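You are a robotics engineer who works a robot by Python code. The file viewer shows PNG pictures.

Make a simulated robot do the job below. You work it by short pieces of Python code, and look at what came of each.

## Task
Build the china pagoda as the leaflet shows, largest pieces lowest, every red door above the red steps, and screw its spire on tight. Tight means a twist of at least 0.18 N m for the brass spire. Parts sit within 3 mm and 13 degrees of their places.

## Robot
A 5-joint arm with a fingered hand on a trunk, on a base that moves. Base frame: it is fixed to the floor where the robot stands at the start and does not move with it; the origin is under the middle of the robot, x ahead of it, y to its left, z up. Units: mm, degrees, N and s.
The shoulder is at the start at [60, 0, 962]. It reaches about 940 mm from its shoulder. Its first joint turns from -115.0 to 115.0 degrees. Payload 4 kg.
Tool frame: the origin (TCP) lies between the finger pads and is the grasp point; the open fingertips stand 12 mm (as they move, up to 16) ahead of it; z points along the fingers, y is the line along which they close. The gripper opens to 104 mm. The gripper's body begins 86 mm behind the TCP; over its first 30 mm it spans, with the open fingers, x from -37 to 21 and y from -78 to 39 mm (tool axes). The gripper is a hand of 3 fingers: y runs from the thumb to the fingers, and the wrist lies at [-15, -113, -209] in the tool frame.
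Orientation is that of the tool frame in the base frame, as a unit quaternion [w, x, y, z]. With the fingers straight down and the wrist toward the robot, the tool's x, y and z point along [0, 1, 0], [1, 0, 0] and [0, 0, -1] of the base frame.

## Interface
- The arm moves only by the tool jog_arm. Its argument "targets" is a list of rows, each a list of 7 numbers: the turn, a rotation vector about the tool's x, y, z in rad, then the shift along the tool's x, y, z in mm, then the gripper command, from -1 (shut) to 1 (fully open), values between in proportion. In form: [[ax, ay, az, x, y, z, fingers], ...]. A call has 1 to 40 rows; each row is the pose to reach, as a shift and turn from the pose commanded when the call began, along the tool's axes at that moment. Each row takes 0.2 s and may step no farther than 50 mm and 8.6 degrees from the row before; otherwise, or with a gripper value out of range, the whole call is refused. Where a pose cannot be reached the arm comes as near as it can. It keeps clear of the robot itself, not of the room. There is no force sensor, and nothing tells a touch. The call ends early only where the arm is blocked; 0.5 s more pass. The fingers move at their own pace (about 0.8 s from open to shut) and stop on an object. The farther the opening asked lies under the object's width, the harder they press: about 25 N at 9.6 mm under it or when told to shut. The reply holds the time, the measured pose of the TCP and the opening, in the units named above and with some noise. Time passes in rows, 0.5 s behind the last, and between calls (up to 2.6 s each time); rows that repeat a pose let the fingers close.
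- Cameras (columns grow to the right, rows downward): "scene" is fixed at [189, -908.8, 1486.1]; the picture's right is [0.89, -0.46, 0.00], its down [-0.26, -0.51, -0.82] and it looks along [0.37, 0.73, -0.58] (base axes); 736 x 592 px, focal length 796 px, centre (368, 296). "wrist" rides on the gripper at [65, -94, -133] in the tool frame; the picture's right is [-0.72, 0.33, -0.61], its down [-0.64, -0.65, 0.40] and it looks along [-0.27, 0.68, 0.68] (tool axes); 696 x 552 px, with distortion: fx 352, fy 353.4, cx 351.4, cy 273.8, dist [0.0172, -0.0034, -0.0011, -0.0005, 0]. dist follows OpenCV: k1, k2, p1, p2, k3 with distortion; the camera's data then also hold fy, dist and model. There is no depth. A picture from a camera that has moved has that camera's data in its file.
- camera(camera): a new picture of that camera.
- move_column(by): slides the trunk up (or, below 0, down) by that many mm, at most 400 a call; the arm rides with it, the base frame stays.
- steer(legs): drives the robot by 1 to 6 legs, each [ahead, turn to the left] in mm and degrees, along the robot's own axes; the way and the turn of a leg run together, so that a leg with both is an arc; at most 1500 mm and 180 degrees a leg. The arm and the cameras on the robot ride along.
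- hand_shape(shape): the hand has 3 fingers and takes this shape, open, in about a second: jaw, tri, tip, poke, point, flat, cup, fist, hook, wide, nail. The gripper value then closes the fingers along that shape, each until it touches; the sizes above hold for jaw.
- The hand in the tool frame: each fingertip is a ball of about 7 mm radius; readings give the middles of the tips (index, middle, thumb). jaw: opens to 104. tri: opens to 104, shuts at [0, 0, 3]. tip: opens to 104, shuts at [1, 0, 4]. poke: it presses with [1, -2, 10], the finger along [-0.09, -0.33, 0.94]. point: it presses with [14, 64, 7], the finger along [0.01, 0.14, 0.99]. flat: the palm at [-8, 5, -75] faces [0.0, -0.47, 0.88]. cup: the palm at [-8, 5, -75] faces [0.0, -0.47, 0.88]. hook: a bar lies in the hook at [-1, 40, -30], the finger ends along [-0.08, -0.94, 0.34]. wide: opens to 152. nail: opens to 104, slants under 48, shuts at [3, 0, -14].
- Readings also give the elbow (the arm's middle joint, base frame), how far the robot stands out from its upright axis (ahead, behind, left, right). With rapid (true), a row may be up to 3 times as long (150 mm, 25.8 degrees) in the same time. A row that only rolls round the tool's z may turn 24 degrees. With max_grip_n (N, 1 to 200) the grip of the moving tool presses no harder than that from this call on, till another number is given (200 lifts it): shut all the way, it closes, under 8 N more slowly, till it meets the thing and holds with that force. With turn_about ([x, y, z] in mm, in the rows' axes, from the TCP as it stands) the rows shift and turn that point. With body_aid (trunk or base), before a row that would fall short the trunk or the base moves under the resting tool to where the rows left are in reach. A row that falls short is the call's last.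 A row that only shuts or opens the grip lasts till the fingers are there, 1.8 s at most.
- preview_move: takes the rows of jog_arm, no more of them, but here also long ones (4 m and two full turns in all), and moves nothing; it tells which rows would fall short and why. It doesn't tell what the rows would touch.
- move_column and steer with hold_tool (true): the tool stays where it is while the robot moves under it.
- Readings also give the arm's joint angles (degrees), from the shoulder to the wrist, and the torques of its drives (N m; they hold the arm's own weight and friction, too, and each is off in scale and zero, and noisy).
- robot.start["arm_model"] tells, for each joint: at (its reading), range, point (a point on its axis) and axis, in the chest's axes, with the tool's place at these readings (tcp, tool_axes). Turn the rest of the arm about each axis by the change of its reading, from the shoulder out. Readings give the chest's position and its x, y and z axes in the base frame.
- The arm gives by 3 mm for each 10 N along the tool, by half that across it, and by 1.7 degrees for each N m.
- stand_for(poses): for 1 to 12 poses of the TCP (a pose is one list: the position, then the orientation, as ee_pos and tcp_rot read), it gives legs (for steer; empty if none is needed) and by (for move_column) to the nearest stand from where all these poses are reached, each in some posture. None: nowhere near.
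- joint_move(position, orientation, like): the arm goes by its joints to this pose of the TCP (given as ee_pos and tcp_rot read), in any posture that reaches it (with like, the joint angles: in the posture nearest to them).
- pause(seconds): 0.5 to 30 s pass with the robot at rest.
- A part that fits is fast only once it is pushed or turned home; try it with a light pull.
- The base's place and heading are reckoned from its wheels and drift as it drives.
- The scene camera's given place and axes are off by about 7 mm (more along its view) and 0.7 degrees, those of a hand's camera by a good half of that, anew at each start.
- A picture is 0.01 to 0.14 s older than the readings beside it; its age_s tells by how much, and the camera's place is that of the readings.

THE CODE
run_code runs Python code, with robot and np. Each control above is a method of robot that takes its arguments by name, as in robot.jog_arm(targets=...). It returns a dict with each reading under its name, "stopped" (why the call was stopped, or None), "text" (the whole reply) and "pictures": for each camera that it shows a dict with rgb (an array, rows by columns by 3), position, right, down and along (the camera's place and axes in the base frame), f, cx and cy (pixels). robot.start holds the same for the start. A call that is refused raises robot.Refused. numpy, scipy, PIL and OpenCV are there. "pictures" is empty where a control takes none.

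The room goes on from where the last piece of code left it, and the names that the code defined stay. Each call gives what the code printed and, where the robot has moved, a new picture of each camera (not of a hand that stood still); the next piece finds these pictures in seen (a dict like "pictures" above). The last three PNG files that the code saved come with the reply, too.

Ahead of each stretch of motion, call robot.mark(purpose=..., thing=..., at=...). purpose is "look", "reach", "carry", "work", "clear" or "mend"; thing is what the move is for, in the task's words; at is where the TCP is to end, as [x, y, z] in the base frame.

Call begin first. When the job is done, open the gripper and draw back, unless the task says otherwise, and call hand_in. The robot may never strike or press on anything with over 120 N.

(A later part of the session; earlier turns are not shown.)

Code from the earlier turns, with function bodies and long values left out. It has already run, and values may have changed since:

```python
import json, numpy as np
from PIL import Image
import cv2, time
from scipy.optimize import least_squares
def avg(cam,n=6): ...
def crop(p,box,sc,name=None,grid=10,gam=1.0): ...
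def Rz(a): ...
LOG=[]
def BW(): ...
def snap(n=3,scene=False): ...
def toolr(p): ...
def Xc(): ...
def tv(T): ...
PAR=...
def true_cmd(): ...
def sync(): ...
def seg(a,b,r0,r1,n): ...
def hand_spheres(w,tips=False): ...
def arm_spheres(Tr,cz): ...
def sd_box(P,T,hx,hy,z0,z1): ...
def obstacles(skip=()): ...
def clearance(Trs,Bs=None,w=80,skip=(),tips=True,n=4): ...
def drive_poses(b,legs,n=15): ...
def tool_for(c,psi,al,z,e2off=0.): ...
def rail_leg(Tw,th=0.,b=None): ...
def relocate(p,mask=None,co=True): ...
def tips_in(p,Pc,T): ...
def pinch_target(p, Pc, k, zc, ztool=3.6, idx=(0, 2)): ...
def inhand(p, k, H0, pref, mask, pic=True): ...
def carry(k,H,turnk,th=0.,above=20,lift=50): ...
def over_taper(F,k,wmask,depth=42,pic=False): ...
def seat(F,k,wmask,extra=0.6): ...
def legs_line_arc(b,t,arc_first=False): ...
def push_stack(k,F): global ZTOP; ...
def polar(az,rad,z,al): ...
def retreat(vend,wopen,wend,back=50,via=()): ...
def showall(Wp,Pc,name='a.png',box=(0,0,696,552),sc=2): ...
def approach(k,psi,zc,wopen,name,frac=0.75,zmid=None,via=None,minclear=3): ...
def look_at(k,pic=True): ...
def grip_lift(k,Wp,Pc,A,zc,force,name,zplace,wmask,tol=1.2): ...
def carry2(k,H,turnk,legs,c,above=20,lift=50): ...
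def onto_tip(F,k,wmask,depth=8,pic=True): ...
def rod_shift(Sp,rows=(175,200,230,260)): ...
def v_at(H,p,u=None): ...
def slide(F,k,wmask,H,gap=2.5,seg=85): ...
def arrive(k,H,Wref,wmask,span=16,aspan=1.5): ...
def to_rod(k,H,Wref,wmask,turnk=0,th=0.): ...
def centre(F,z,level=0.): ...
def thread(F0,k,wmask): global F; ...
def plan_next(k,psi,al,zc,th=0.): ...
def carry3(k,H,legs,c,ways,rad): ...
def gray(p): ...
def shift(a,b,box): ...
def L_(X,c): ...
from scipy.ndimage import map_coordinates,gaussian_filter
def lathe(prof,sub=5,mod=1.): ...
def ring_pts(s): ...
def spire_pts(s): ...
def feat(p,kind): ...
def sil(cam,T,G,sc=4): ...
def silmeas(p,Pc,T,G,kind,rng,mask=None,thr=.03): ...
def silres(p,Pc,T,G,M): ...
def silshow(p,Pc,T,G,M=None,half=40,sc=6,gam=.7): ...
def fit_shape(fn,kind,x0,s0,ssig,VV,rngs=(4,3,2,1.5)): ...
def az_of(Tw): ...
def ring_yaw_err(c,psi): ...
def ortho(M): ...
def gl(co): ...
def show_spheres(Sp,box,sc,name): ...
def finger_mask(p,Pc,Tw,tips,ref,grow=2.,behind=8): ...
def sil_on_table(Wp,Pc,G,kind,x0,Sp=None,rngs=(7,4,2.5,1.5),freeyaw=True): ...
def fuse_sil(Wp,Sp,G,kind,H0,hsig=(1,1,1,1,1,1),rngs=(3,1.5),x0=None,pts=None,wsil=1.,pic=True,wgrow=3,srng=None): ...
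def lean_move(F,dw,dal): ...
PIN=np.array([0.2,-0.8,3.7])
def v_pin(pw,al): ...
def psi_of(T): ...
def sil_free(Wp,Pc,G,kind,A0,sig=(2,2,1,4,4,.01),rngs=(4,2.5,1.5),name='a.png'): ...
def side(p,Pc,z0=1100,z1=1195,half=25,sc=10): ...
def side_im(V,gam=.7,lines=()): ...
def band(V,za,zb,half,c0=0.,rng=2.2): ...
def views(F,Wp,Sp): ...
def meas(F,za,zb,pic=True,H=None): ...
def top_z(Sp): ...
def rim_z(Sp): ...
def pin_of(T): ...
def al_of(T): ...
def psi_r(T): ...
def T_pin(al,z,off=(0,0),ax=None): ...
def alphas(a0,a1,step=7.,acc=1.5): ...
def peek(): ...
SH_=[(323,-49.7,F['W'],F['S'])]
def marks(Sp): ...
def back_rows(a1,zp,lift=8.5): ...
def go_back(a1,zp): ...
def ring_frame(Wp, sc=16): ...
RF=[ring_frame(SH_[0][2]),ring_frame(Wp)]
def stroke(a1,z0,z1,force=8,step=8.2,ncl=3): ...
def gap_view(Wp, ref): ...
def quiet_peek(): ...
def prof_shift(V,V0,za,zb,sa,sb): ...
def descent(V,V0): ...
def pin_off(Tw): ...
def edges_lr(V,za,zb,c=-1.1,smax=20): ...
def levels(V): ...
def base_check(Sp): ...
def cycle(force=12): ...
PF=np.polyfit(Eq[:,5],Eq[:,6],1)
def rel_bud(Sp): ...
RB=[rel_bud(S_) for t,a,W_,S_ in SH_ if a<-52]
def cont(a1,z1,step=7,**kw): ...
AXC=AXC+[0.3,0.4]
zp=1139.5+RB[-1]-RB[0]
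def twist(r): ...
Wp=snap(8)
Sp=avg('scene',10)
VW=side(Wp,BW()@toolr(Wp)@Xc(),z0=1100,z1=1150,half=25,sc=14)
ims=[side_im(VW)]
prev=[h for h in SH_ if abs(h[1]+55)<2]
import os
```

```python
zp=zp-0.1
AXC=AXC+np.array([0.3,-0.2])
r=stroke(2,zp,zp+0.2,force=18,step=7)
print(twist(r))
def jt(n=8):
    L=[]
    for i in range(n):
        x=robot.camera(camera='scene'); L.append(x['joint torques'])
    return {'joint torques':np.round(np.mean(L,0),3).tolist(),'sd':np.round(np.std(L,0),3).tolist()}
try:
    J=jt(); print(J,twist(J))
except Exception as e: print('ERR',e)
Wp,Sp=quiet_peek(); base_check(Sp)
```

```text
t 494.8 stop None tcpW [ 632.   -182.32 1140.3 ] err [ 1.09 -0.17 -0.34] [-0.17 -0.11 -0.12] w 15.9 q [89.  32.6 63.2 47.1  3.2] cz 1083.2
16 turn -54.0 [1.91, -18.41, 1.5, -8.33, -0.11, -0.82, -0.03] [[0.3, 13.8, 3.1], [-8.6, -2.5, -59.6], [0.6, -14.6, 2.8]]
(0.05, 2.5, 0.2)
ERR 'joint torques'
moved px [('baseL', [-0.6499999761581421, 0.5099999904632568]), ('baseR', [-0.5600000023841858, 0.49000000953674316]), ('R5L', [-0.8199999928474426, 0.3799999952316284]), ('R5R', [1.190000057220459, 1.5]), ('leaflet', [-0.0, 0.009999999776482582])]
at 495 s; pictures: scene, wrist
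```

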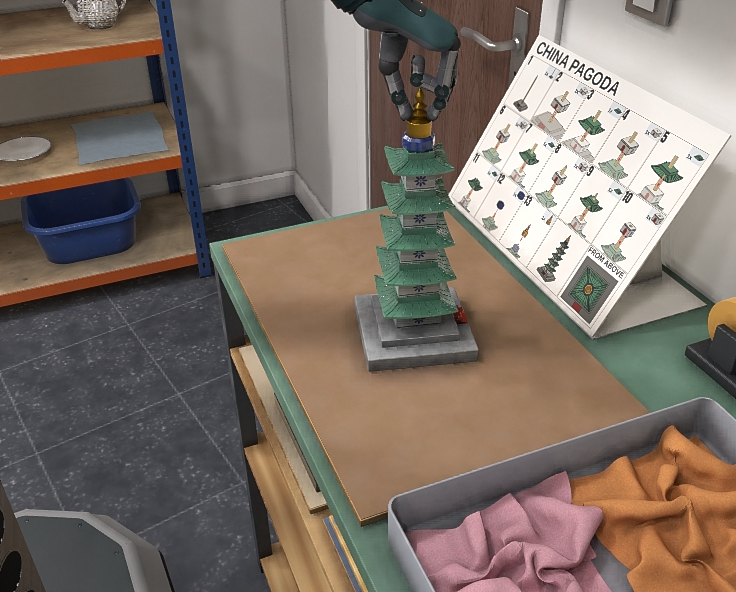

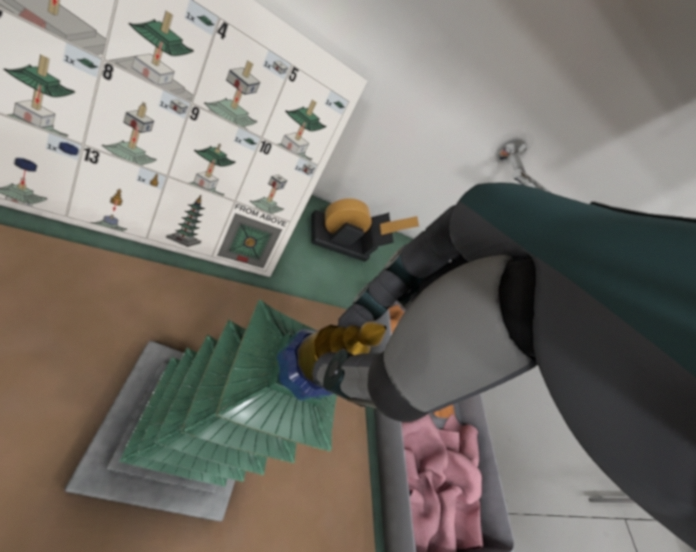

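```python
r=cont(57,zp+0.1)
Wp,Sp=quiet_peek(); base_check(Sp)
j=r['joint torques']; print('excess j7',j[6]-np.polyval(PF,j[5]))
```

```text
t 497.9 stop None tcpW [ 627.92 -183.46 1139.9 ] err [0.54 0.35 1.2 ] [-0.12 -0.01 -0.01] w 14.2 q [ 91.   18.9 102.1  -5.4  68.7] cz 1083.2
13 turn -47.4 [1.42, -15.33, 1.04, -7.82, -0.17, -0.8, 0.02] [[1.5, 13.9, 4.3], [-8.6, -2.5, -59.6], [0.6, -14.6, 2.8]]
moved px [('baseL', [-0.6700000166893005, 0.6800000071525574]), ('baseR', [-0.5400000214576721, 0.8999999761581421]), ('R5L', [-0.9800000190734863, 0.3400000035762787]), ('R5R', [-0.3100000023841858, 0.5600000023841858]), ('leaflet', [-0.0, 0.0])]
excess j7 0.02322197539302796
at 498 s; pictures: scene, wrist
```

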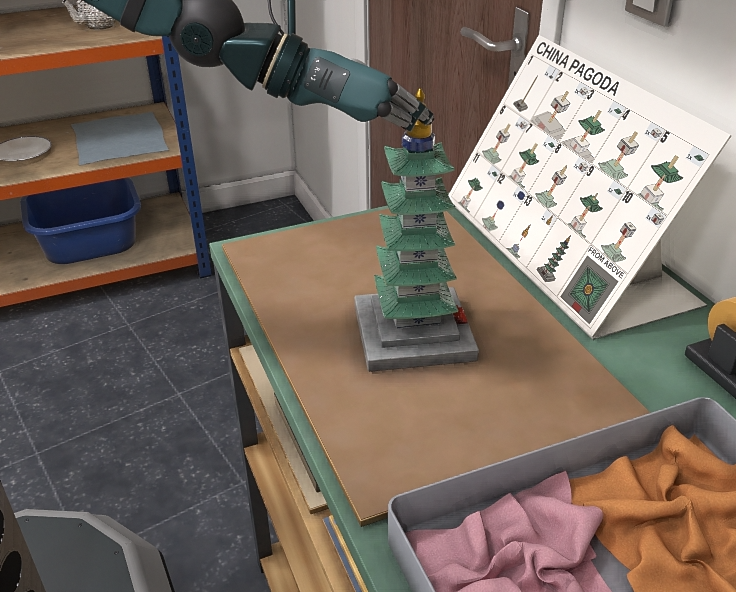

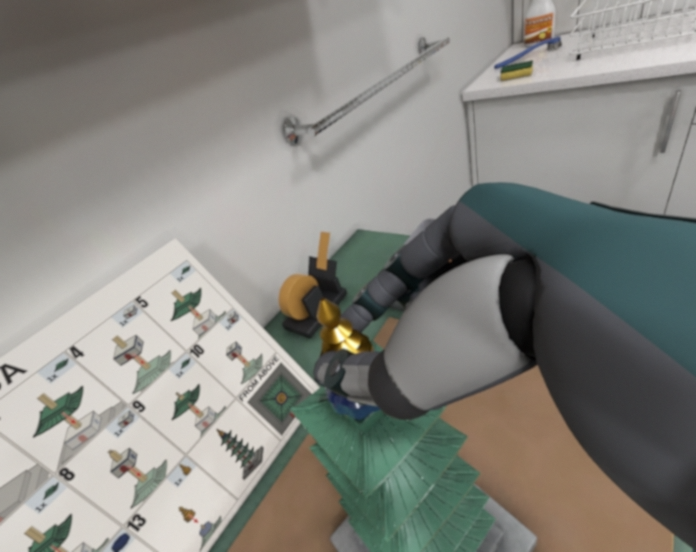

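```python
go_back(-55,zp)
Wp,Sp=quiet_peek(); RB.append(rel_bud(Sp)); RF.append(ring_frame(Wp))
print(np.round(np.array(RB)-RB[0],2).tolist())
print([np.round(descent(x[0],RF[1][0]),2) for x in RF[-5:]])
base_check(Sp)
Wp=snap(8)
VW=side(Wp,BW()@toolr(Wp)@Xc(),z0=1100,z1=1150,half=25,sc=14)
ims.append(side_im(VW))
Image.fromarray(np.hstack([ims[2],ims[0],ims[-1]])).save('cmp1.png')
```

```text
t 503.4 stop None tcpW [ 630.43 -180.22 1138.9 ] err [-0.43 -0.23 -0.13] [ 0.09 -0.09 -0.18] w 29.0 q [ 85.2  19.6  95.7   1.9 -67.3] cz 1083.2
22 [0.03, -15.23, 1.33, -8.52, -0.16, -0.75, 0.08] [[-0.3, 20.2, 4.3], [-8.3, -3.9, -46.6], [0.3, -21.9, 2.6]]
[0.0, -0.13, -0.43, -0.57, -0.59, -0.96, -1.24, -1.38, -1.48, -1.79, -2.04, -2.26, -2.47, -2.65, -2.83, -3.12]
[array([-2.03, -3.4 , -1.38]), array([-2.61, -2.41,  0.2 ]), array([-2.93, -2.95, -0.01]), array([-2.91, -4.08, -1.17]), array([-3.27, -4.37, -1.1 ])]
moved px [('baseL', [-0.699999988079071, 0.49000000953674316]), ('baseR', [-0.6200000047683716, 0.44999998807907104]), ('R5L', [-0.8199999928474426, 0.3499999940395355]), ('R5R', [-0.3700000047683716, 0.44999998807907104]), ('leaflet', [0.0, -0.0])]
at 503 s; pictures: scene, wrist
```

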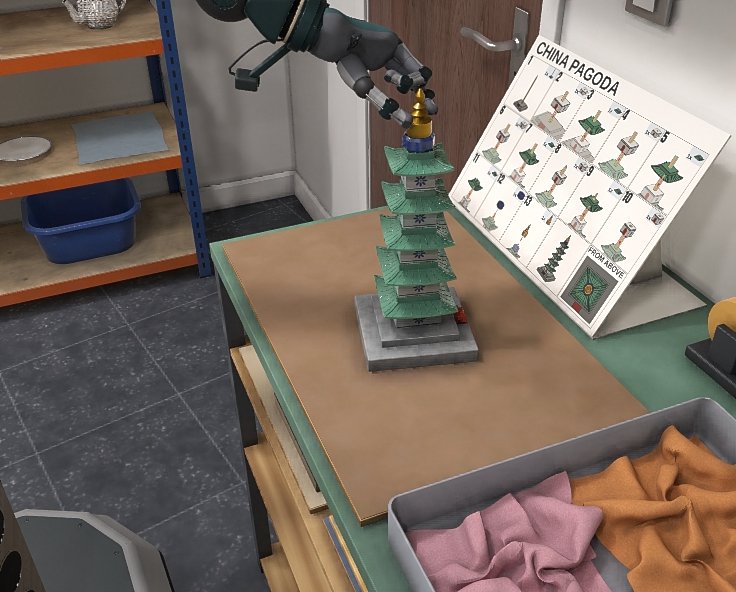

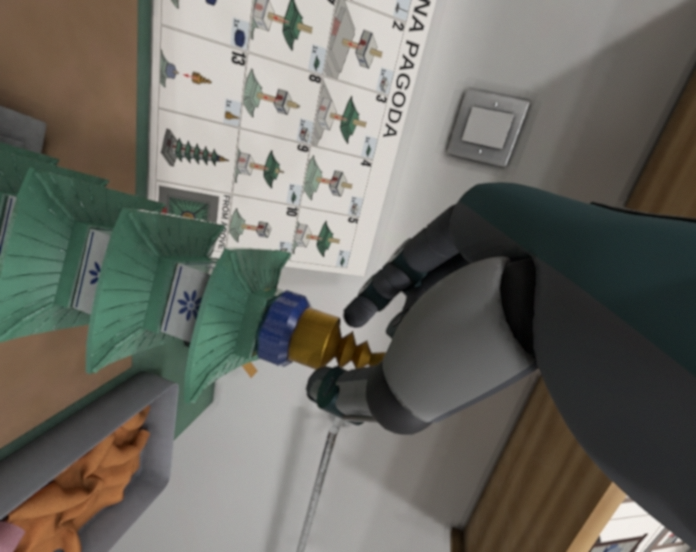

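View /workdir/runs/start0/cmp1.png

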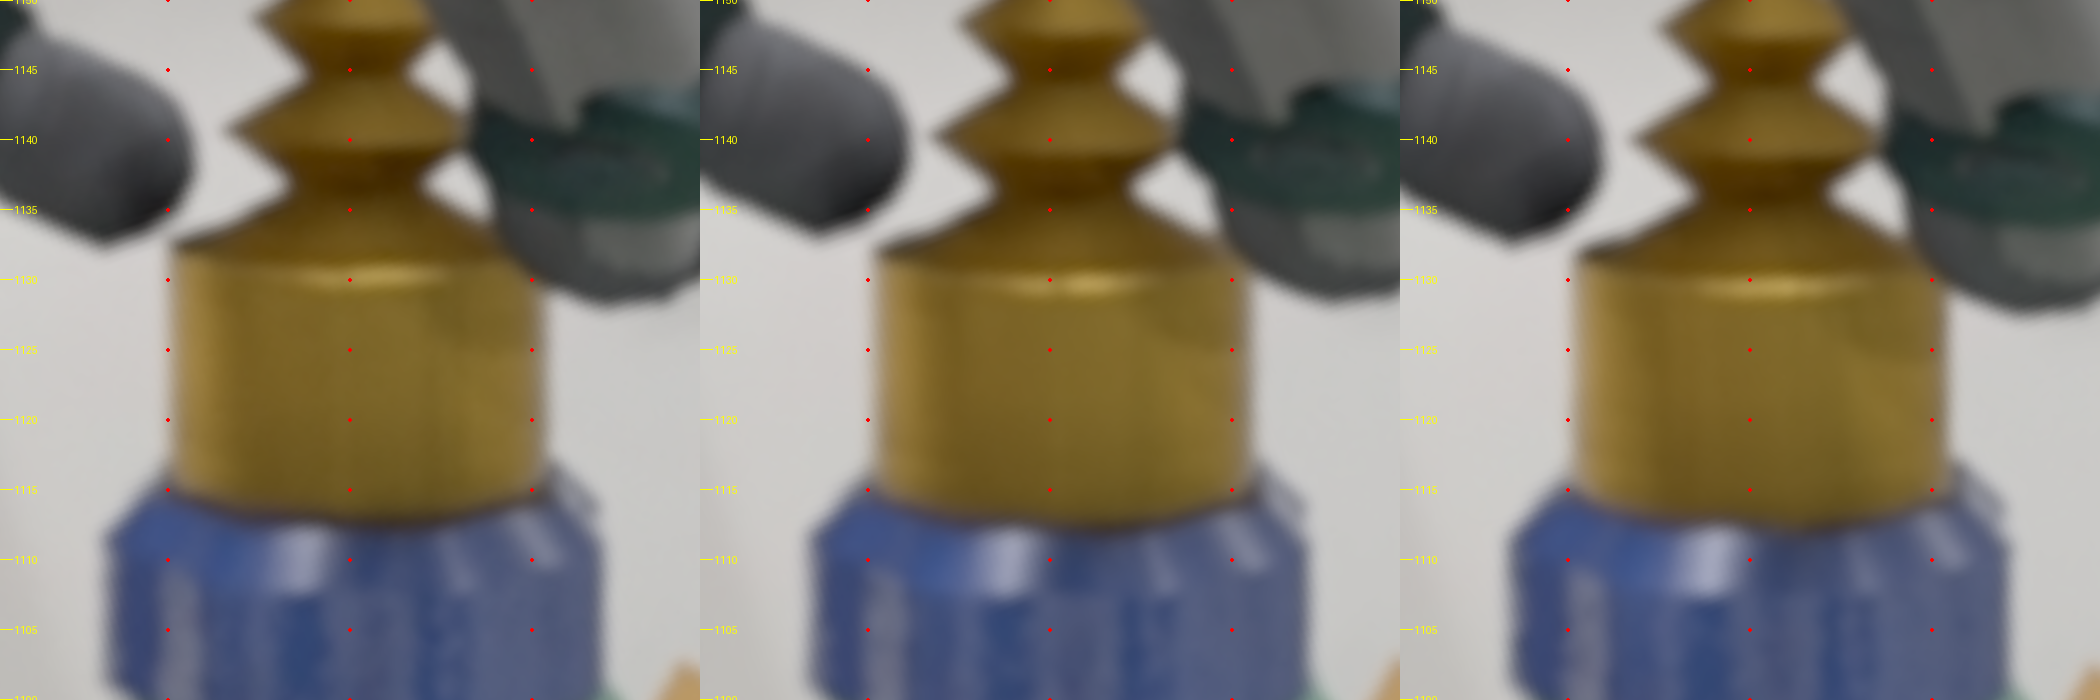

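```python
zp=zp-0.35
r=stroke(2,zp,zp+0.1,force=18,step=7.5)
print(twist(r))
Wp,Sp=quiet_peek(); base_check(Sp)
```

```text
t 507.3 stop None tcpW [ 631.58 -184.2  1140.8 ] err [-0.78 -0.52  0.61] [-0.17 -0.11 -0.03] w 13.7 q [89.  32.4 63.6 46.6  3.2] cz 1083.2
16 turn -54.0 [2.77, -18.62, 1.44, -6.87, -0.13, -0.1, -0.08] [[0.7, 13.5, 3.9], [-7.4, -3.4, -59.9], [1.6, -14.4, 2.9]]
(0.08, 3.8, 3.3)
moved px [('baseL', [-0.7099999785423279, 0.5600000023841858]), ('baseR', [-0.6299999952316284, 0.5099999904632568]), ('R5L', [-0.9300000071525574, 0.41999998688697815]), ('R5R', [1.559999942779541, 1.4800000190734863]), ('leaflet', [-0.0, 0.009999999776482582])]
at 507 s; pictures: scene, wrist
```

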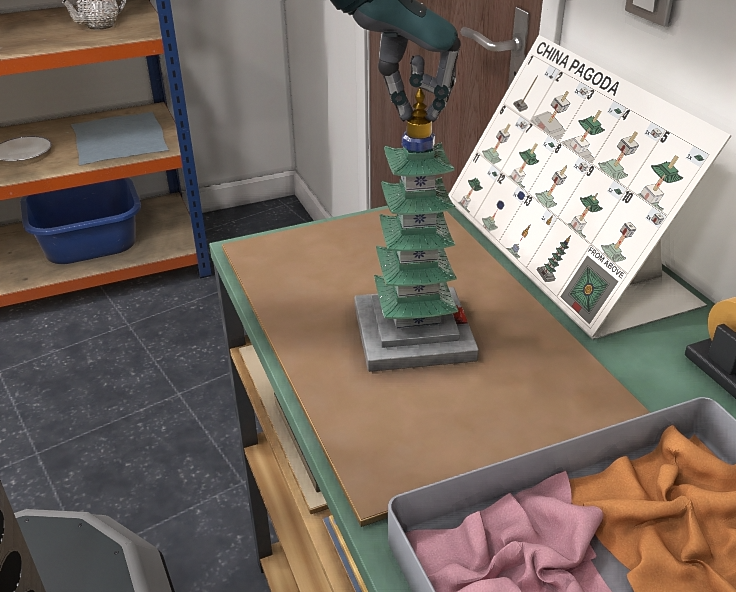

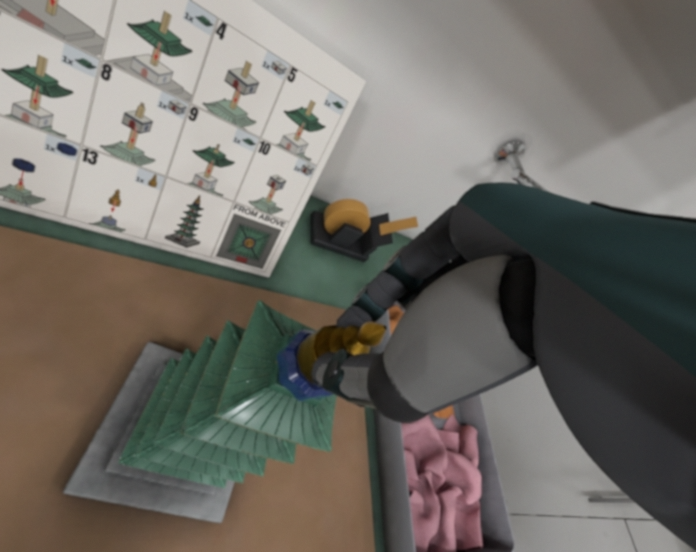

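```python
r=cont(57,zp+0.2,step=8)
j=r['joint torques']; print('excess j7',j[6]-np.polyval(PF,j[5]))
Wp,Sp=quiet_peek(); base_check(Sp)
def back_meas():
    go_back(-55,zp)
    Wp,Sp=quiet_peek(); RB.append(rel_bud(Sp)); RF.append(ring_frame(Wp))
    print(np.round(np.array(RB)-RB[0],2).tolist()[-7:])
    print([np.round(descent(x[0],RF[1][0]),2) for x in RF[-5:]])
    base_check(Sp)
    Wp=snap(8)
    VW=side(Wp,BW()@toolr(Wp)@Xc(),z0=1100,z1=1150,half=25,sc=14)
    ims.append(side_im(VW))
    Image.fromarray(np.hstack(ims[-3:])).save('cmp1.png')
if j[6]-np.polyval(PF,j[5])<0.08: back_meas()
```

```text
t 510.0 stop None tcpW [ 628.42 -185.   1138.2 ] err [-0.31 -0.92 -0.25] [0.08 0.01 0.1 ] w 13.7 q [ 91.   19.1 101.8  -5.   68.6] cz 1083.2
11 turn -47.4 [0.75, -16.32, 1.26, -7.45, -0.17, -0.79, 0.0] [[-0.9, 13.4, 4.4], [-7.4, -3.4, -59.9], [-0.1, -13.3, 2.3]]
excess j7 0.004859876965140064
moved px [('baseL', [-0.7200000286102295, 0.7200000286102295]), ('baseR', [-0.6000000238418579, 0.9300000071525574]), ('R5L', [-1.0499999523162842, 0.3700000047683716]), ('R5R', [-0.47999998927116394, 0.49000000953674316]), ('leaflet', [-0.0, 0.0])]
t 515.5 stop None tcpW [ 629.87 -181.18 1139.1 ] err [-1.64 -0.3   0.42] [ 0.04 -0.12 -0.27] w 30.8 q [ 85.2  19.6  95.7   2.  -67.3] cz 1083.2
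22 [-0.01, -15.31, 1.3, -8.22, -0.18, -0.77, 0.05] [[0.3, 21.7, 2.7], [-9.6, -4.1, -46.9], [-0.2, -22.2, 3.5]]
[-2.04, -2.26, -2.47, -2.65, -2.83, -3.12, -3.34]
[array([-2.61, -2.41,  0.2 ]), array([-2.93, -2.95, -0.01]), array([-2.91, -4.08, -1.17]), array([-3.27, -4.37, -1.1 ]), array([-3.55, -3.34,  0.21])]
moved px [('baseL', [-0.7200000286102295, 0.49000000953674316]), ('baseR', [-0.6499999761581421, 0.5]), ('R5L', [-0.8500000238418579, 0.3799999952316284]), ('R5R', [-0.38999998569488525, 0.44999998807907104]), ('leaflet', [0.009999999776482582, -0.0])]
at 516 s; pictures: scene, wrist
```

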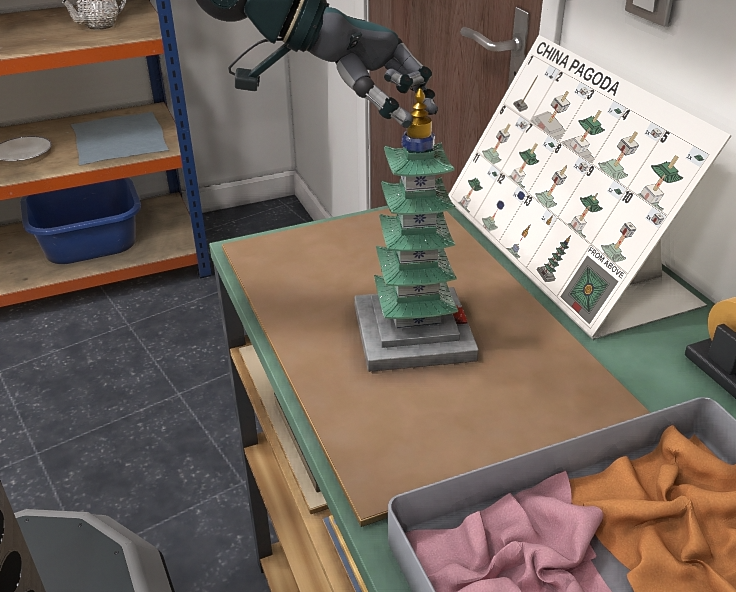

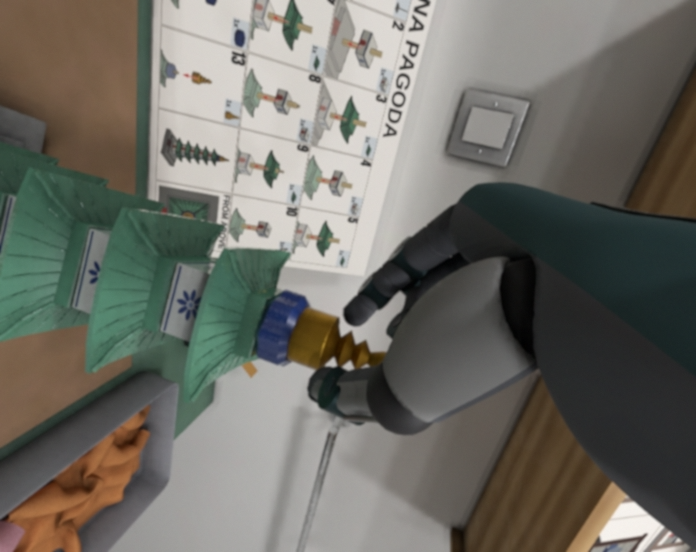

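View /workdir/runs/start0/cmp1.png

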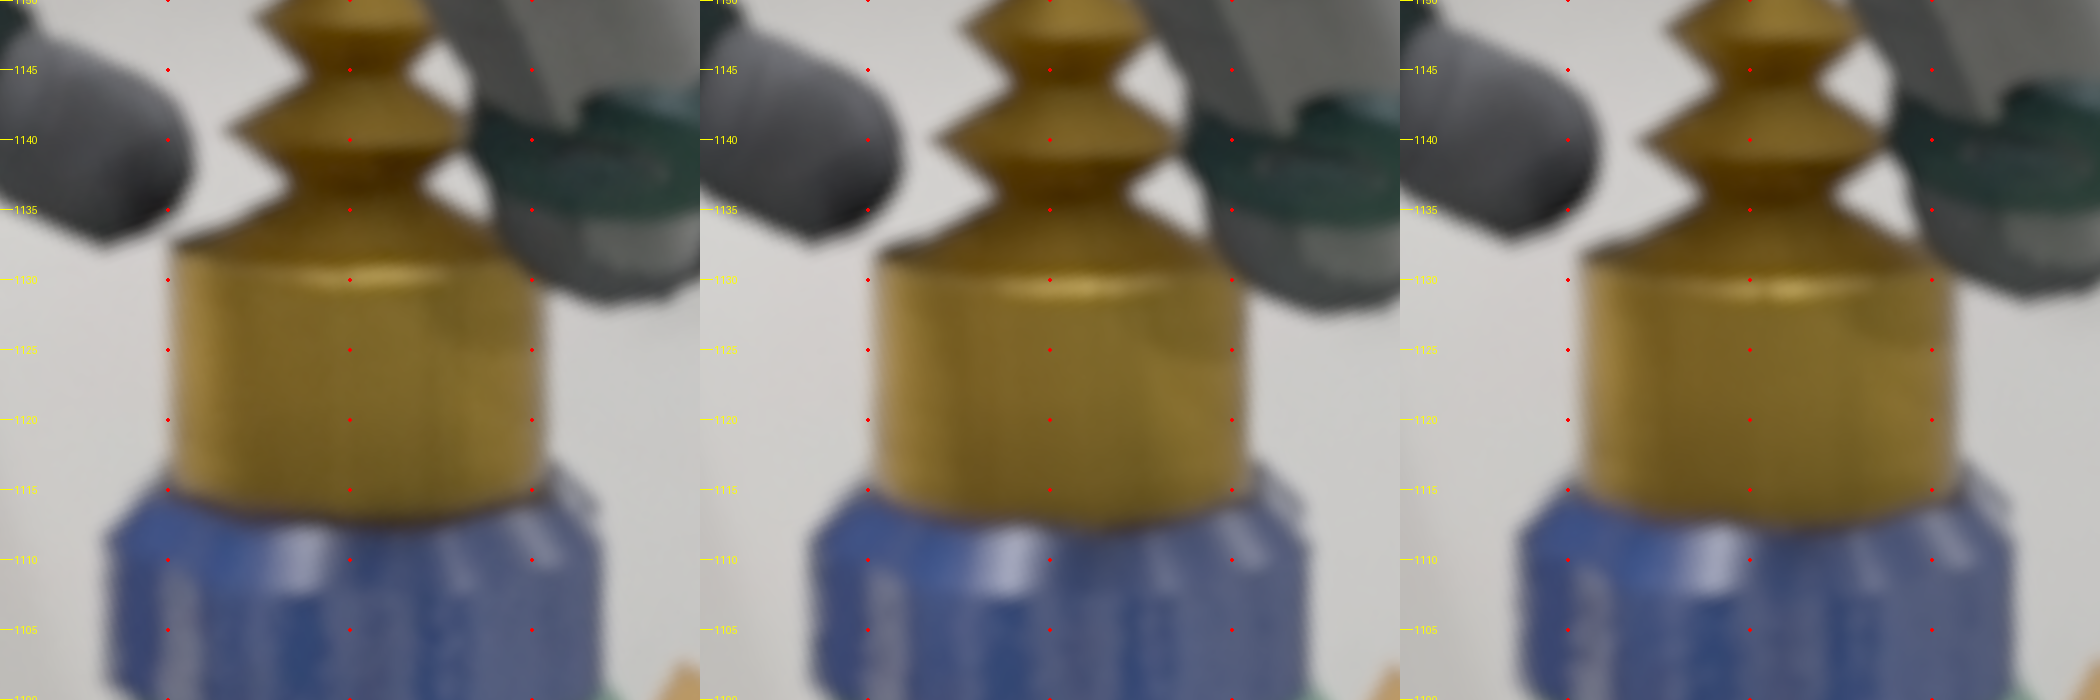

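```python
zp=zp-0.15
r=stroke(57,zp,zp+0.1,force=17)
j=r['joint torques']; ex=j[6]-np.polyval(PF,j[5]); print('excess j7',ex)
Wp,Sp=quiet_peek(); base_check(Sp)
if ex<0.07: back_meas()
```

```text
t 521.4 stop None tcpW [ 627.62 -183.44 1139.1 ] err [0.78 0.41 0.9 ] [-0.03  0.13  0.29] w 14.8 q [ 91.   19.  102.1  -5.3  68.8] cz 1083.2
24 turn -101.3 [0.73, -13.95, 1.48, -6.29, -0.15, -0.1, -0.1] [[-0.2, 14.7, 4.7], [-9.0, -2.9, -59.0], [-0.4, -14.2, 1.5]]
excess j7 0.01787508544087485
moved px [('baseL', [-1.2000000476837158, 1.2100000381469727]), ('baseR', [-0.9200000166893005, 1.3700000047683716]), ('R5L', [-1.4500000476837158, 0.8100000023841858]), ('R5R', [-0.8500000238418579, 1.2000000476837158]), ('leaflet', [-0.0, 0.0])]
t 526.9 stop None tcpW [ 628.66 -179.6  1139.5 ] err [-0.83  1.6   0.97] [ 0.01 -0.3  -0.07] w 26.9 q [ 85.2  19.4  96.2   1.6 -67.4] cz 1083.2
22 [0.12, -14.89, 1.29, -8.27, -0.16, -0.8, 0.08] [[0.4, 21.1, 3.9], [-7.7, -3.7, -47.3], [-0.3, -20.5, 2.1]]
[-2.26, -2.47, -2.65, -2.83, -3.12, -3.34, -3.34]
[array([-2.93, -2.95, -0.01]), array([-2.91, -4.08, -1.17]), array([-3.27, -4.37, -1.1 ]), array([-3.55, -3.34,  0.21]), array([-3.66, -4.49, -0.83])]
moved px [('baseL', [-1.190000057220459, 0.8999999761581421]), ('baseR', [-0.9100000262260437, 1.0]), ('R5L', [-1.2699999809265137, 0.9100000262260437]), ('R5R', [-1.1200000047683716, 1.059999942779541]), ('leaflet', [0.0, -0.0])]
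at 527 s; pictures: scene, wrist
```

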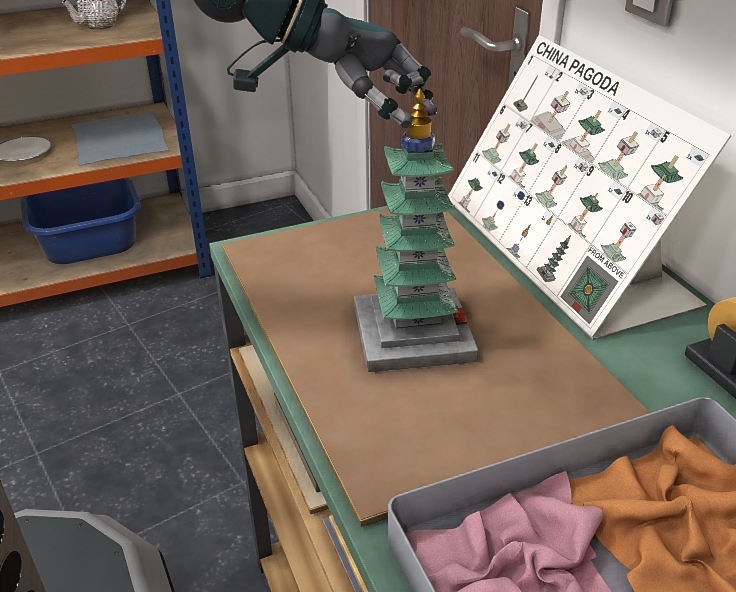

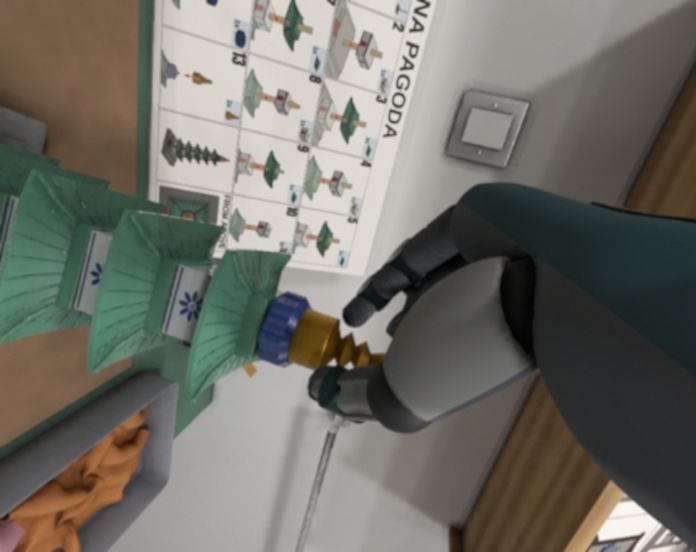

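View /workdir/runs/start0/cmp1.png

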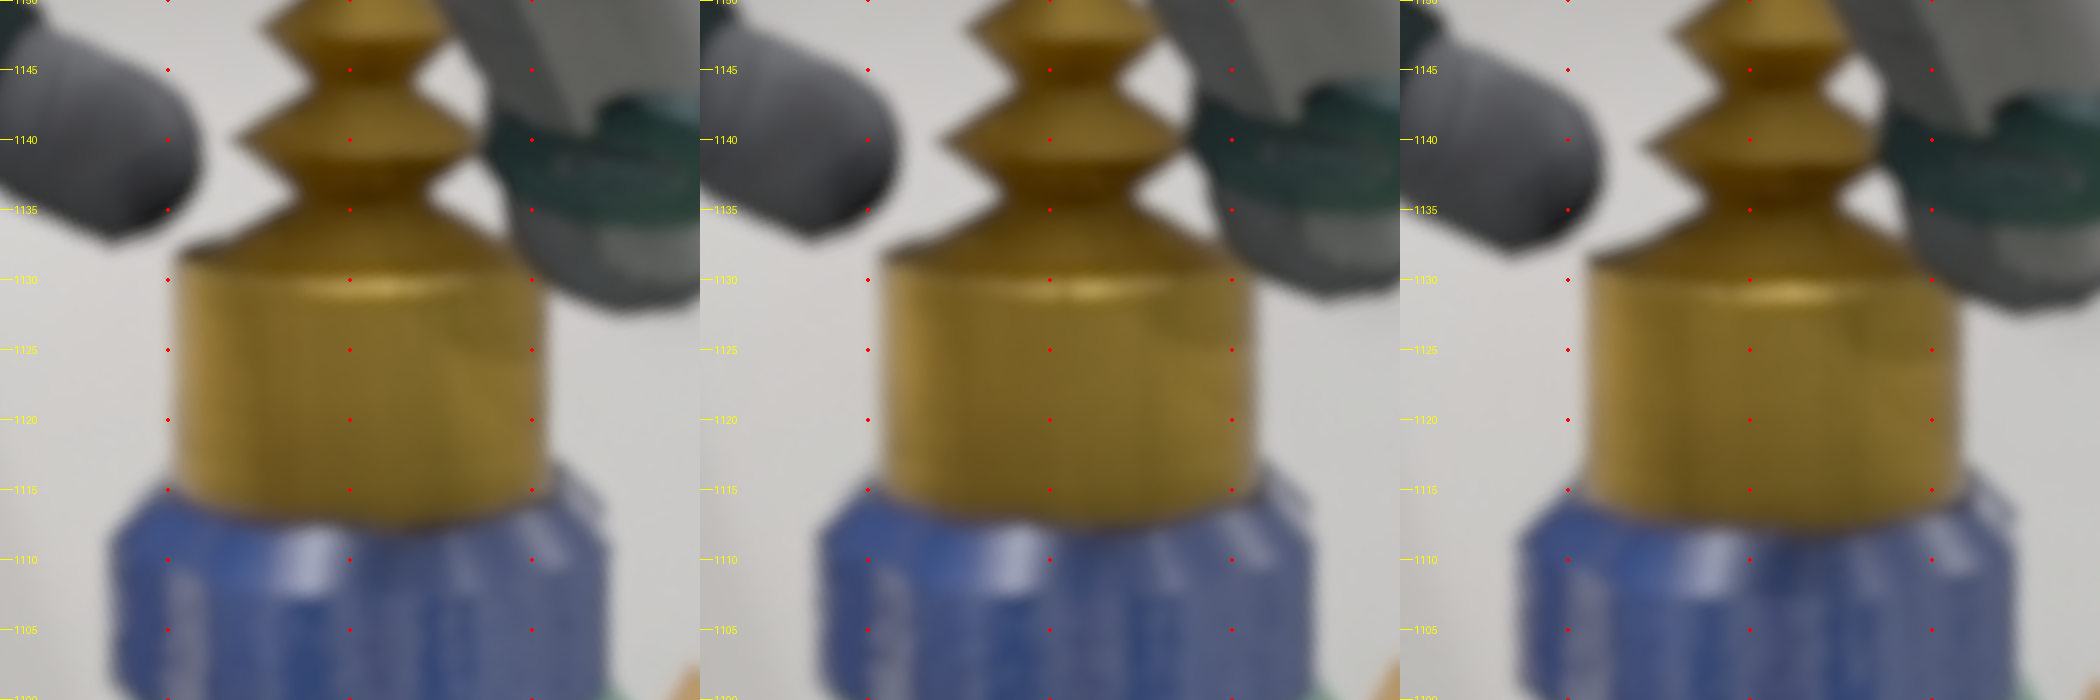

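```python
prev=[h for h in SH_ if abs(h[1]+55)<2]
def ecc(A,B,box,mode=cv2.MOTION_TRANSLATION):
    x0,y0,x1,y1=box
    g=lambda p:cv2.cvtColor(np.asarray(p['rgb'],np.float32),cv2.COLOR_RGB2GRAY)
    a=g(A); b=g(B); m=np.zeros(a.shape,np.uint8); 
    t=a[y0:y1,x0:x1].copy(); W_=np.array([[1,0,x0],[0,1,y0]],np.float32)
    cc,W_=cv2.findTransformECC(t,b,W_,mode,(3,200,1e-7),None,1)
    return W_[:,2]-[x0,y0],cc
ref=prev[-3][2]
show_im=crop(ref,(240,270,400,400),6) if False else None
Image.fromarray(np.asarray(ref['rgb']).clip(0,255).astype(np.uint8)[270:400,240:400]).resize((960,780),Image.BICUBIC).save('cmp2.png')
```

```text
at 527 s; pictures: cmp2.png
```

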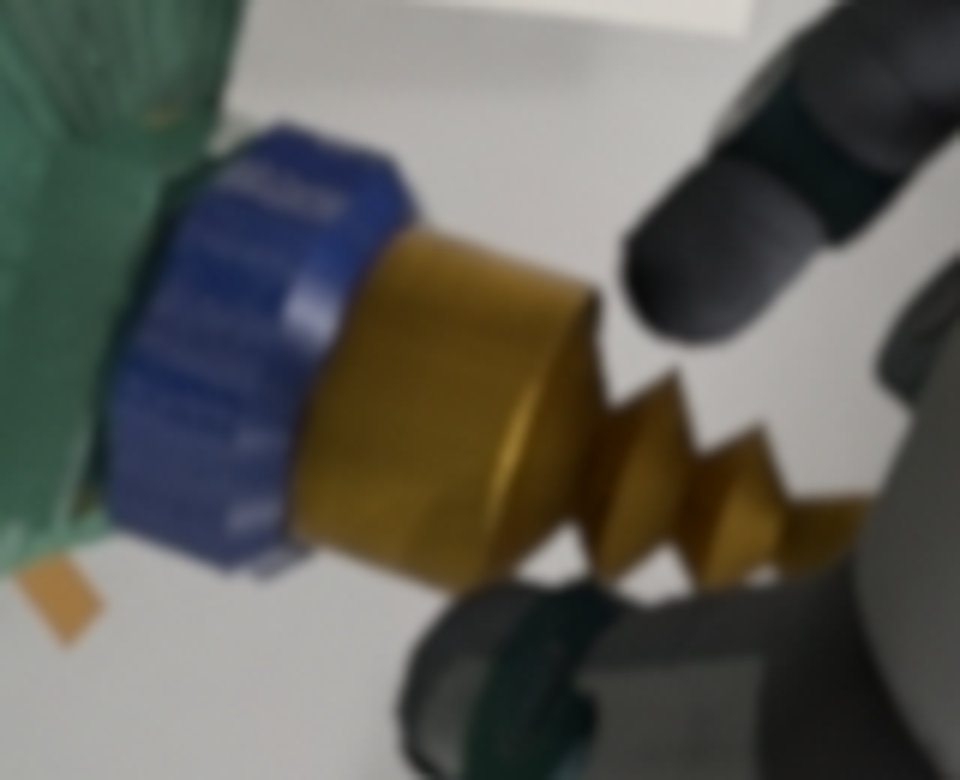

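View /workdir/runs/start0/cmp2.png

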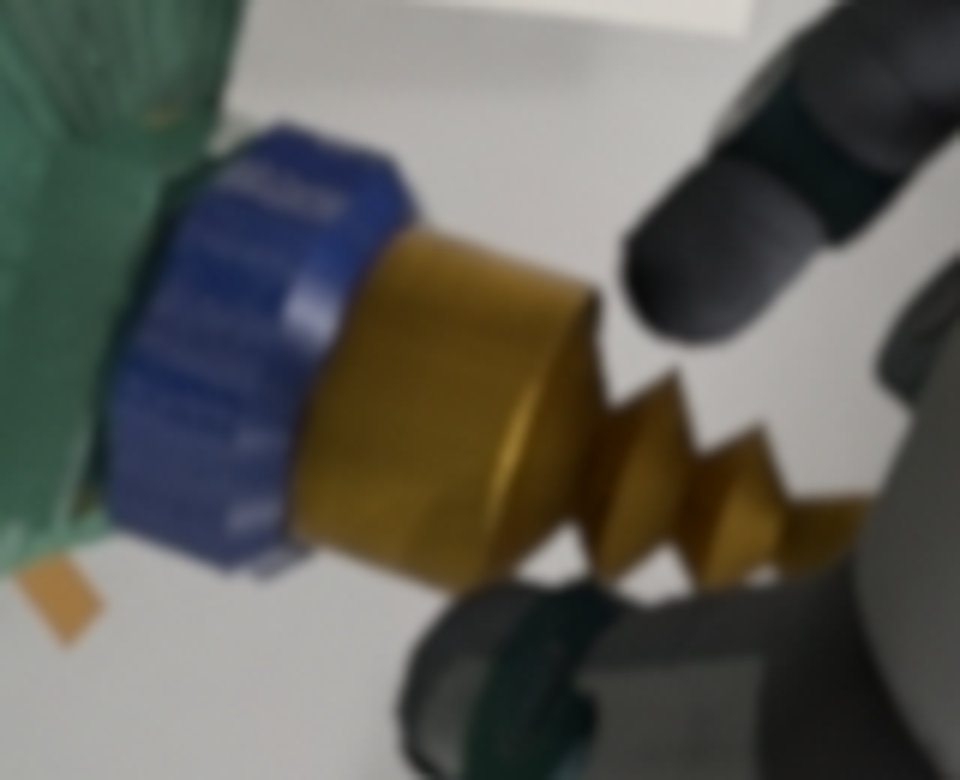

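```python
def track(A,B,poly,init=(0,0),sig=0.6):
    from scipy.ndimage import map_coordinates
    m=np.zeros(np.asarray(A['rgb']).shape[:2],np.uint8); cv2.fillPoly(m,[np.array(poly,np.int32)],1); ys,xs=np.nonzero(m)
    a=gaussian_filter(np.asarray(A['rgb'],float),(sig,sig,0)); b=gaussian_filter(np.asarray(B['rgb'],float),(sig,sig,0))
    a=a[ys,xs]
    def res(x):
        v=np.stack([map_coordinates(b[ys.min()-12:ys.max()+13,xs.min()-12:xs.max()+13,c],[ys-ys.min()+12+x[1],xs-xs.min()+12+x[0]],order=3) for c in range(3)],1)
        return ((v*x[2:5])-a).ravel()
    s=least_squares(res,np.r_[init,1,1,1],loss='soft_l1',f_scale=5); return s.x[:2]
cv_=lambda L:[(240+x/6,270+y/6) for x,y in L]
P_sp=cv_([(570,330),(625,340),(670,365),(790,400),(810,520),(760,560),(680,575),(540,560),(500,520)])
P_ring=cv_([(270,100),(400,130),(420,185),(370,200),(260,200)])
P_ring2=cv_([(130,520),(230,590),(280,595),(260,540),(140,480)])
P_roof=[(205,255),(285,246),(290,262),(272,290),(255,320),(250,360),(200,400),(186,390),(192,330)]
refW=prev[-4][2]
ax_=np.array([0.965,0.26])
for h in prev[-10:]:
    a=track(refW,h[2],P_sp); b=track(refW,h[2],P_ring); c=track(refW,h[2],P_roof); d=track(refW,h[2],P_ring2)
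    print(round(h[0]),np.round(a,2),np.round(b,2),np.round(c,2),'rel ring',round((a-b)@ax_/1.8,2),'rel ring2',round((a-d)@ax_/1.8,2),'rel roof',round((a-c)@ax_/1.8,2))
```

```text
423 [0.07 0.63] [-2.74 -0.57] [-3.07 -0.45] rel ring 1.68 rel ring2 1.72 rel roof 1.84
434 [2.26 0.57] [ 0.01 -0.01] [-0.14  0.21] rel ring 1.29 rel ring2 1.17 rel roof 1.34
445 [0.65 2.35] [-1.07  1.79] [-1.08  1.7 ] rel ring 1.01 rel ring2 1.07 rel roof 1.02
456 [-1.47  1.57] [-3.35  0.54] [-3.5   0.54] rel ring 1.16 rel ring2 1.12 rel roof 1.23
467 [1.09 2.24] [-0.39  1.37] [-1.18  1.39] rel ring 0.92 rel ring2 0.94 rel roof 1.34
478 [-0.05  3.26] [-0.68  3.01] [-0.83  2.92] rel ring 0.37 rel ring2 0.42 rel roof 0.47
491 [0. 0.] [0. 0.] [0. 0.] rel ring 0.0 rel ring2 0.0 rel roof 0.0
503 [0.59 1.49] [0.71 1.15] [0.34 1.33] rel ring -0.01 rel ring2 -0.11 rel roof 0.16
516 [-0.51  0.98] [0.07 1.04] [-0.2   0.91] rel ring -0.32 rel ring2 -0.27 rel roof -0.16
527 [-0.09  2.35] [1.26 2.41] [1.15 2.26] rel ring -0.73 rel ring2 -0.66 rel roof -0.65
at 527 s; pictures: none, as the robot has not moved
```

```python
c0=PAR['base'][:2]
for V,Tw in RF:
    p=(Tw@np.r_[PIN,1])[:3]; d=np.r_[c0-p[:2],0]; dr=Rz(-58.42)[:3,:3]@d
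    print(np.round(dr[:2],2),round(p[2],2))
print(AXC)
for L in LOG[-60:]:
    try:
        r=L if isinstance(L,dict) else L[-1]
        if abs(r['joint angles'][6]-68)<3 or abs(r['joint angles'][6])<10: print(r['t'],r['joint angles'][6],r['joint torques'],r['width'])
    except Exception as e: print(type(L),e); break
```

```text
[0.17 3.15] 1139.28
[-0.41  2.3 ] 1139.24
[-1.04  1.6 ] 1138.55
[-1.95  2.87] 1137.93
[-0.57  1.42] 1139.15
[-1.71  0.8 ] 1140.39
[-2.12  0.49] 1140.03
[-0.33 -4.19] 1138.78
[-0.37 -2.4 ] 1138.03
[-1.59  1.79] 1138.87
[-1.49  0.89] 1137.61
[-1.68 -2.43] 1137.41
[-1.65 -0.85] 1138.08
[-2.26  2.69] 1137.03
[-2.83  1.1 ] 1137.15
[-0.84 -2.63] 1137.21
[-1.37 -1.63] 1136.36
[-2.03  1.38] 1137.29
[-1.76 -3.42] 1136.7
[  89.07 -683.03]
291.9 -8.2 [-0.24, -18.32, 1.33, -8.47, -0.1, -0.53, 0.07] 44.9
307.6 0.0 [-0.5, -19.06, 1.45, -8.08, -0.13, -0.68, 0.04] 42.3
325.9 -8.2 [1.19, -17.39, 1.49, -7.48, -0.18, -0.4, -0.05] 14.6
329.2 69.1 [-0.2, -13.29, 1.31, -5.99, -0.13, -0.26, -0.05] 14.6
339.6 68.5 [0.04, -14.81, 1.41, -6.1, -0.14, -0.27, -0.12] 13.5
350.6 68.7 [1.72, -15.95, 1.53, -8.45, -0.11, -1.02, 0.02] 15.8
361.2 68.7 [0.54, -13.48, 1.15, -6.25, -0.15, -0.22, -0.15] 18.3
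372.1 68.7 [0.93, -13.46, 1.33, -5.81, -0.13, -0.2, -0.08] 14.1
383.6 68.7 [1.14, -16.8, 1.3, -7.84, -0.12, -0.78, -0.03] 13.4
394.9 68.6 [2.28, -14.72, 1.33, -6.67, -0.17, -0.34, -0.05] 16.9
406.4 68.9 [1.81, -16.97, 1.45, -8.64, -0.13, -1.07, 0.05] 15.1
417.2 68.5 [0.2, -13.93, 1.41, -6.24, -0.12, -0.11, -0.15] 14.1
428.1 68.5 [-0.06, -14.7, 1.39, -7.11, -0.15, -0.6, -0.02] 11.8
439.3 68.6 [1.02, -14.66, 1.23, -6.12, -0.14, -0.3, -0.05] 10.4
450.4 68.9 [1.03, -14.22, 1.19, -6.39, -0.16, -0.36, -0.05] 12.5
461.2 68.7 [0.06, -13.39, 1.38, -6.95, -0.14, -0.36, -0.1] 14.9
470.4 3.7 [2.01, -17.69, 1.38, -6.63, -0.12, -0.16, -0.03] 17.3
473.0 68.5 [0.74, -14.54, 1.46, -5.65, -0.13, -0.15, -0.06] 15.2
482.6 3.2 [2.62, -18.22, 1.33, -6.28, -0.14, 0.46, -0.08] 13.6
485.4 68.6 [-0.63, -13.67, 1.32, -6.44, -0.13, -0.29, -0.03] 13.0
494.8 3.2 [1.91, -18.41, 1.5, -8.33, -0.11, -0.82, -0.03] 15.9
497.9 68.7 [1.42, -15.33, 1.04, -7.82, -0.17, -0.8, 0.02] 14.2
507.3 3.2 [2.77, -18.62, 1.44, -6.87, -0.13, -0.1, -0.08] 13.7
510.0 68.6 [0.75, -16.32, 1.26, -7.45, -0.17, -0.79, 0.0] 13.7
521.4 68.8 [0.73, -13.95, 1.48, -6.29, -0.15, -0.1, -0.1] 14.8
at 527 s; pictures: none, as the robot has not moved
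```

```python
AXC=AXC+np.array([-0.8,0.4]); zp=zp-0.1
r=stroke(2,zp,zp+0.2,force=18,step=7.5)
print(twist(r))
Wp,Sp=quiet_peek(); base_check(Sp)
```

```text
t 530.4 stop None tcpW [ 632.39 -184.05 1140.  ] err [ 0.69 -1.84 -0.04] [-0.17 -0.11 -0.2 ] w 13.5 q [89.1 32.7 63.2 46.9  3. ] cz 1083.2
16 turn -54.0 [2.96, -18.31, 1.36, -8.34, -0.14, -0.53, 0.0] [[3.2, 11.6, 3.5], [-8.7, -2.4, -59.4], [0.5, -16.4, 3.2]]
(0.16, 4.0, 0.1)
moved px [('baseL', [-1.2000000476837158, 1.2100000381469727]), ('baseR', [-0.9900000095367432, 1.2999999523162842]), ('R5L', [-1.4900000095367432, 0.7900000214576721]), ('R5R', [0.49000000953674316, 2.7100000381469727]), ('leaflet', [-0.0, 0.009999999776482582])]
at 530 s; pictures: scene, wrist
```

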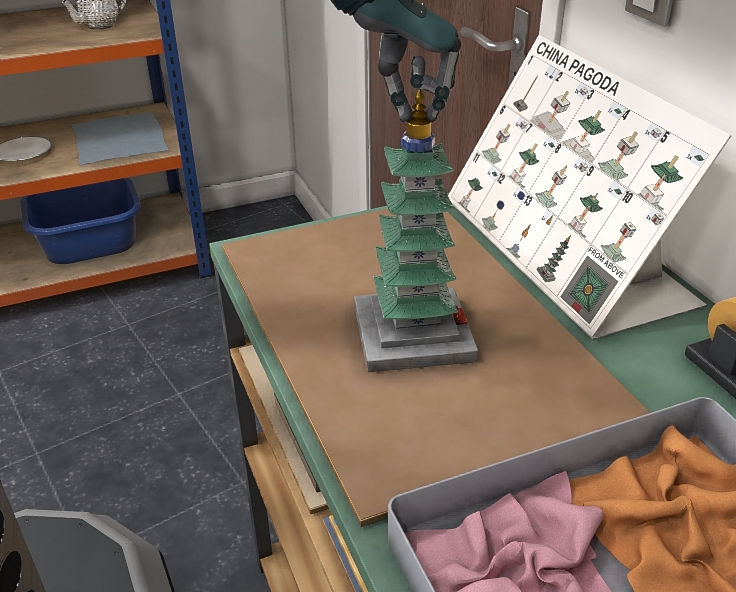

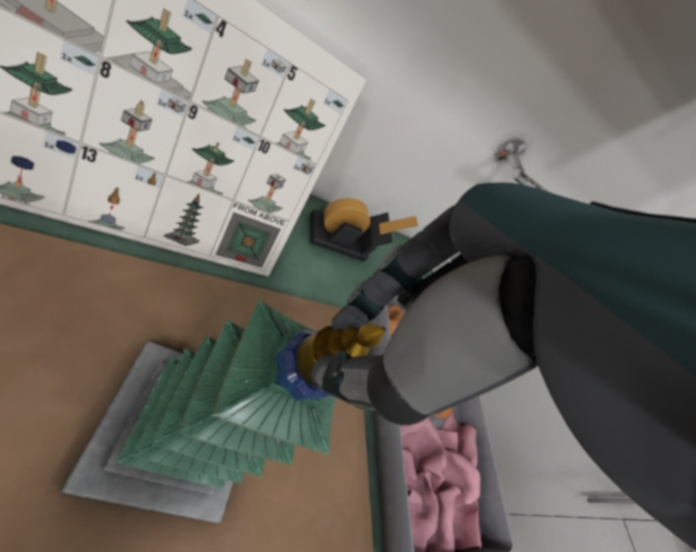

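```python
robot.mark(purpose='work',thing='brass spire',at=[630,-183,1139])
r=cont(16,zp+0.2,step=4,max_grip_n=25)
print(twist(r))
Wp,Sp=quiet_peek(); base_check(Sp)
```

```text
t 532.5 stop None tcpW [ 632.18 -184.14 1139.8 ] err [ 0.83 -2.56 -0.05] [-0.22  0.04  0.01] w 11.1 q [90.2 29.  71.  39.9 25.6] cz 1082.5
8 turn -18.5 [4.26, -17.94, 1.37, -7.0, -0.15, 0.05, -0.06] [[0.9, 12.0, 3.9], [-8.7, -2.4, -59.4], [1.4, -15.1, 2.0]]
(0.2, 5.9, 3.0)
moved px [('baseL', [-1.3899999856948853, 1.4199999570846558]), ('baseR', [-1.1299999952316284, 1.649999976158142]), ('R5L', [-1.5800000429153442, 0.7900000214576721]), ('R5R', [0.20000000298023224, 2.609999895095825]), ('leaflet', [0.009999999776482582, -0.0])]
at 532 s; pictures: scene, wrist
```

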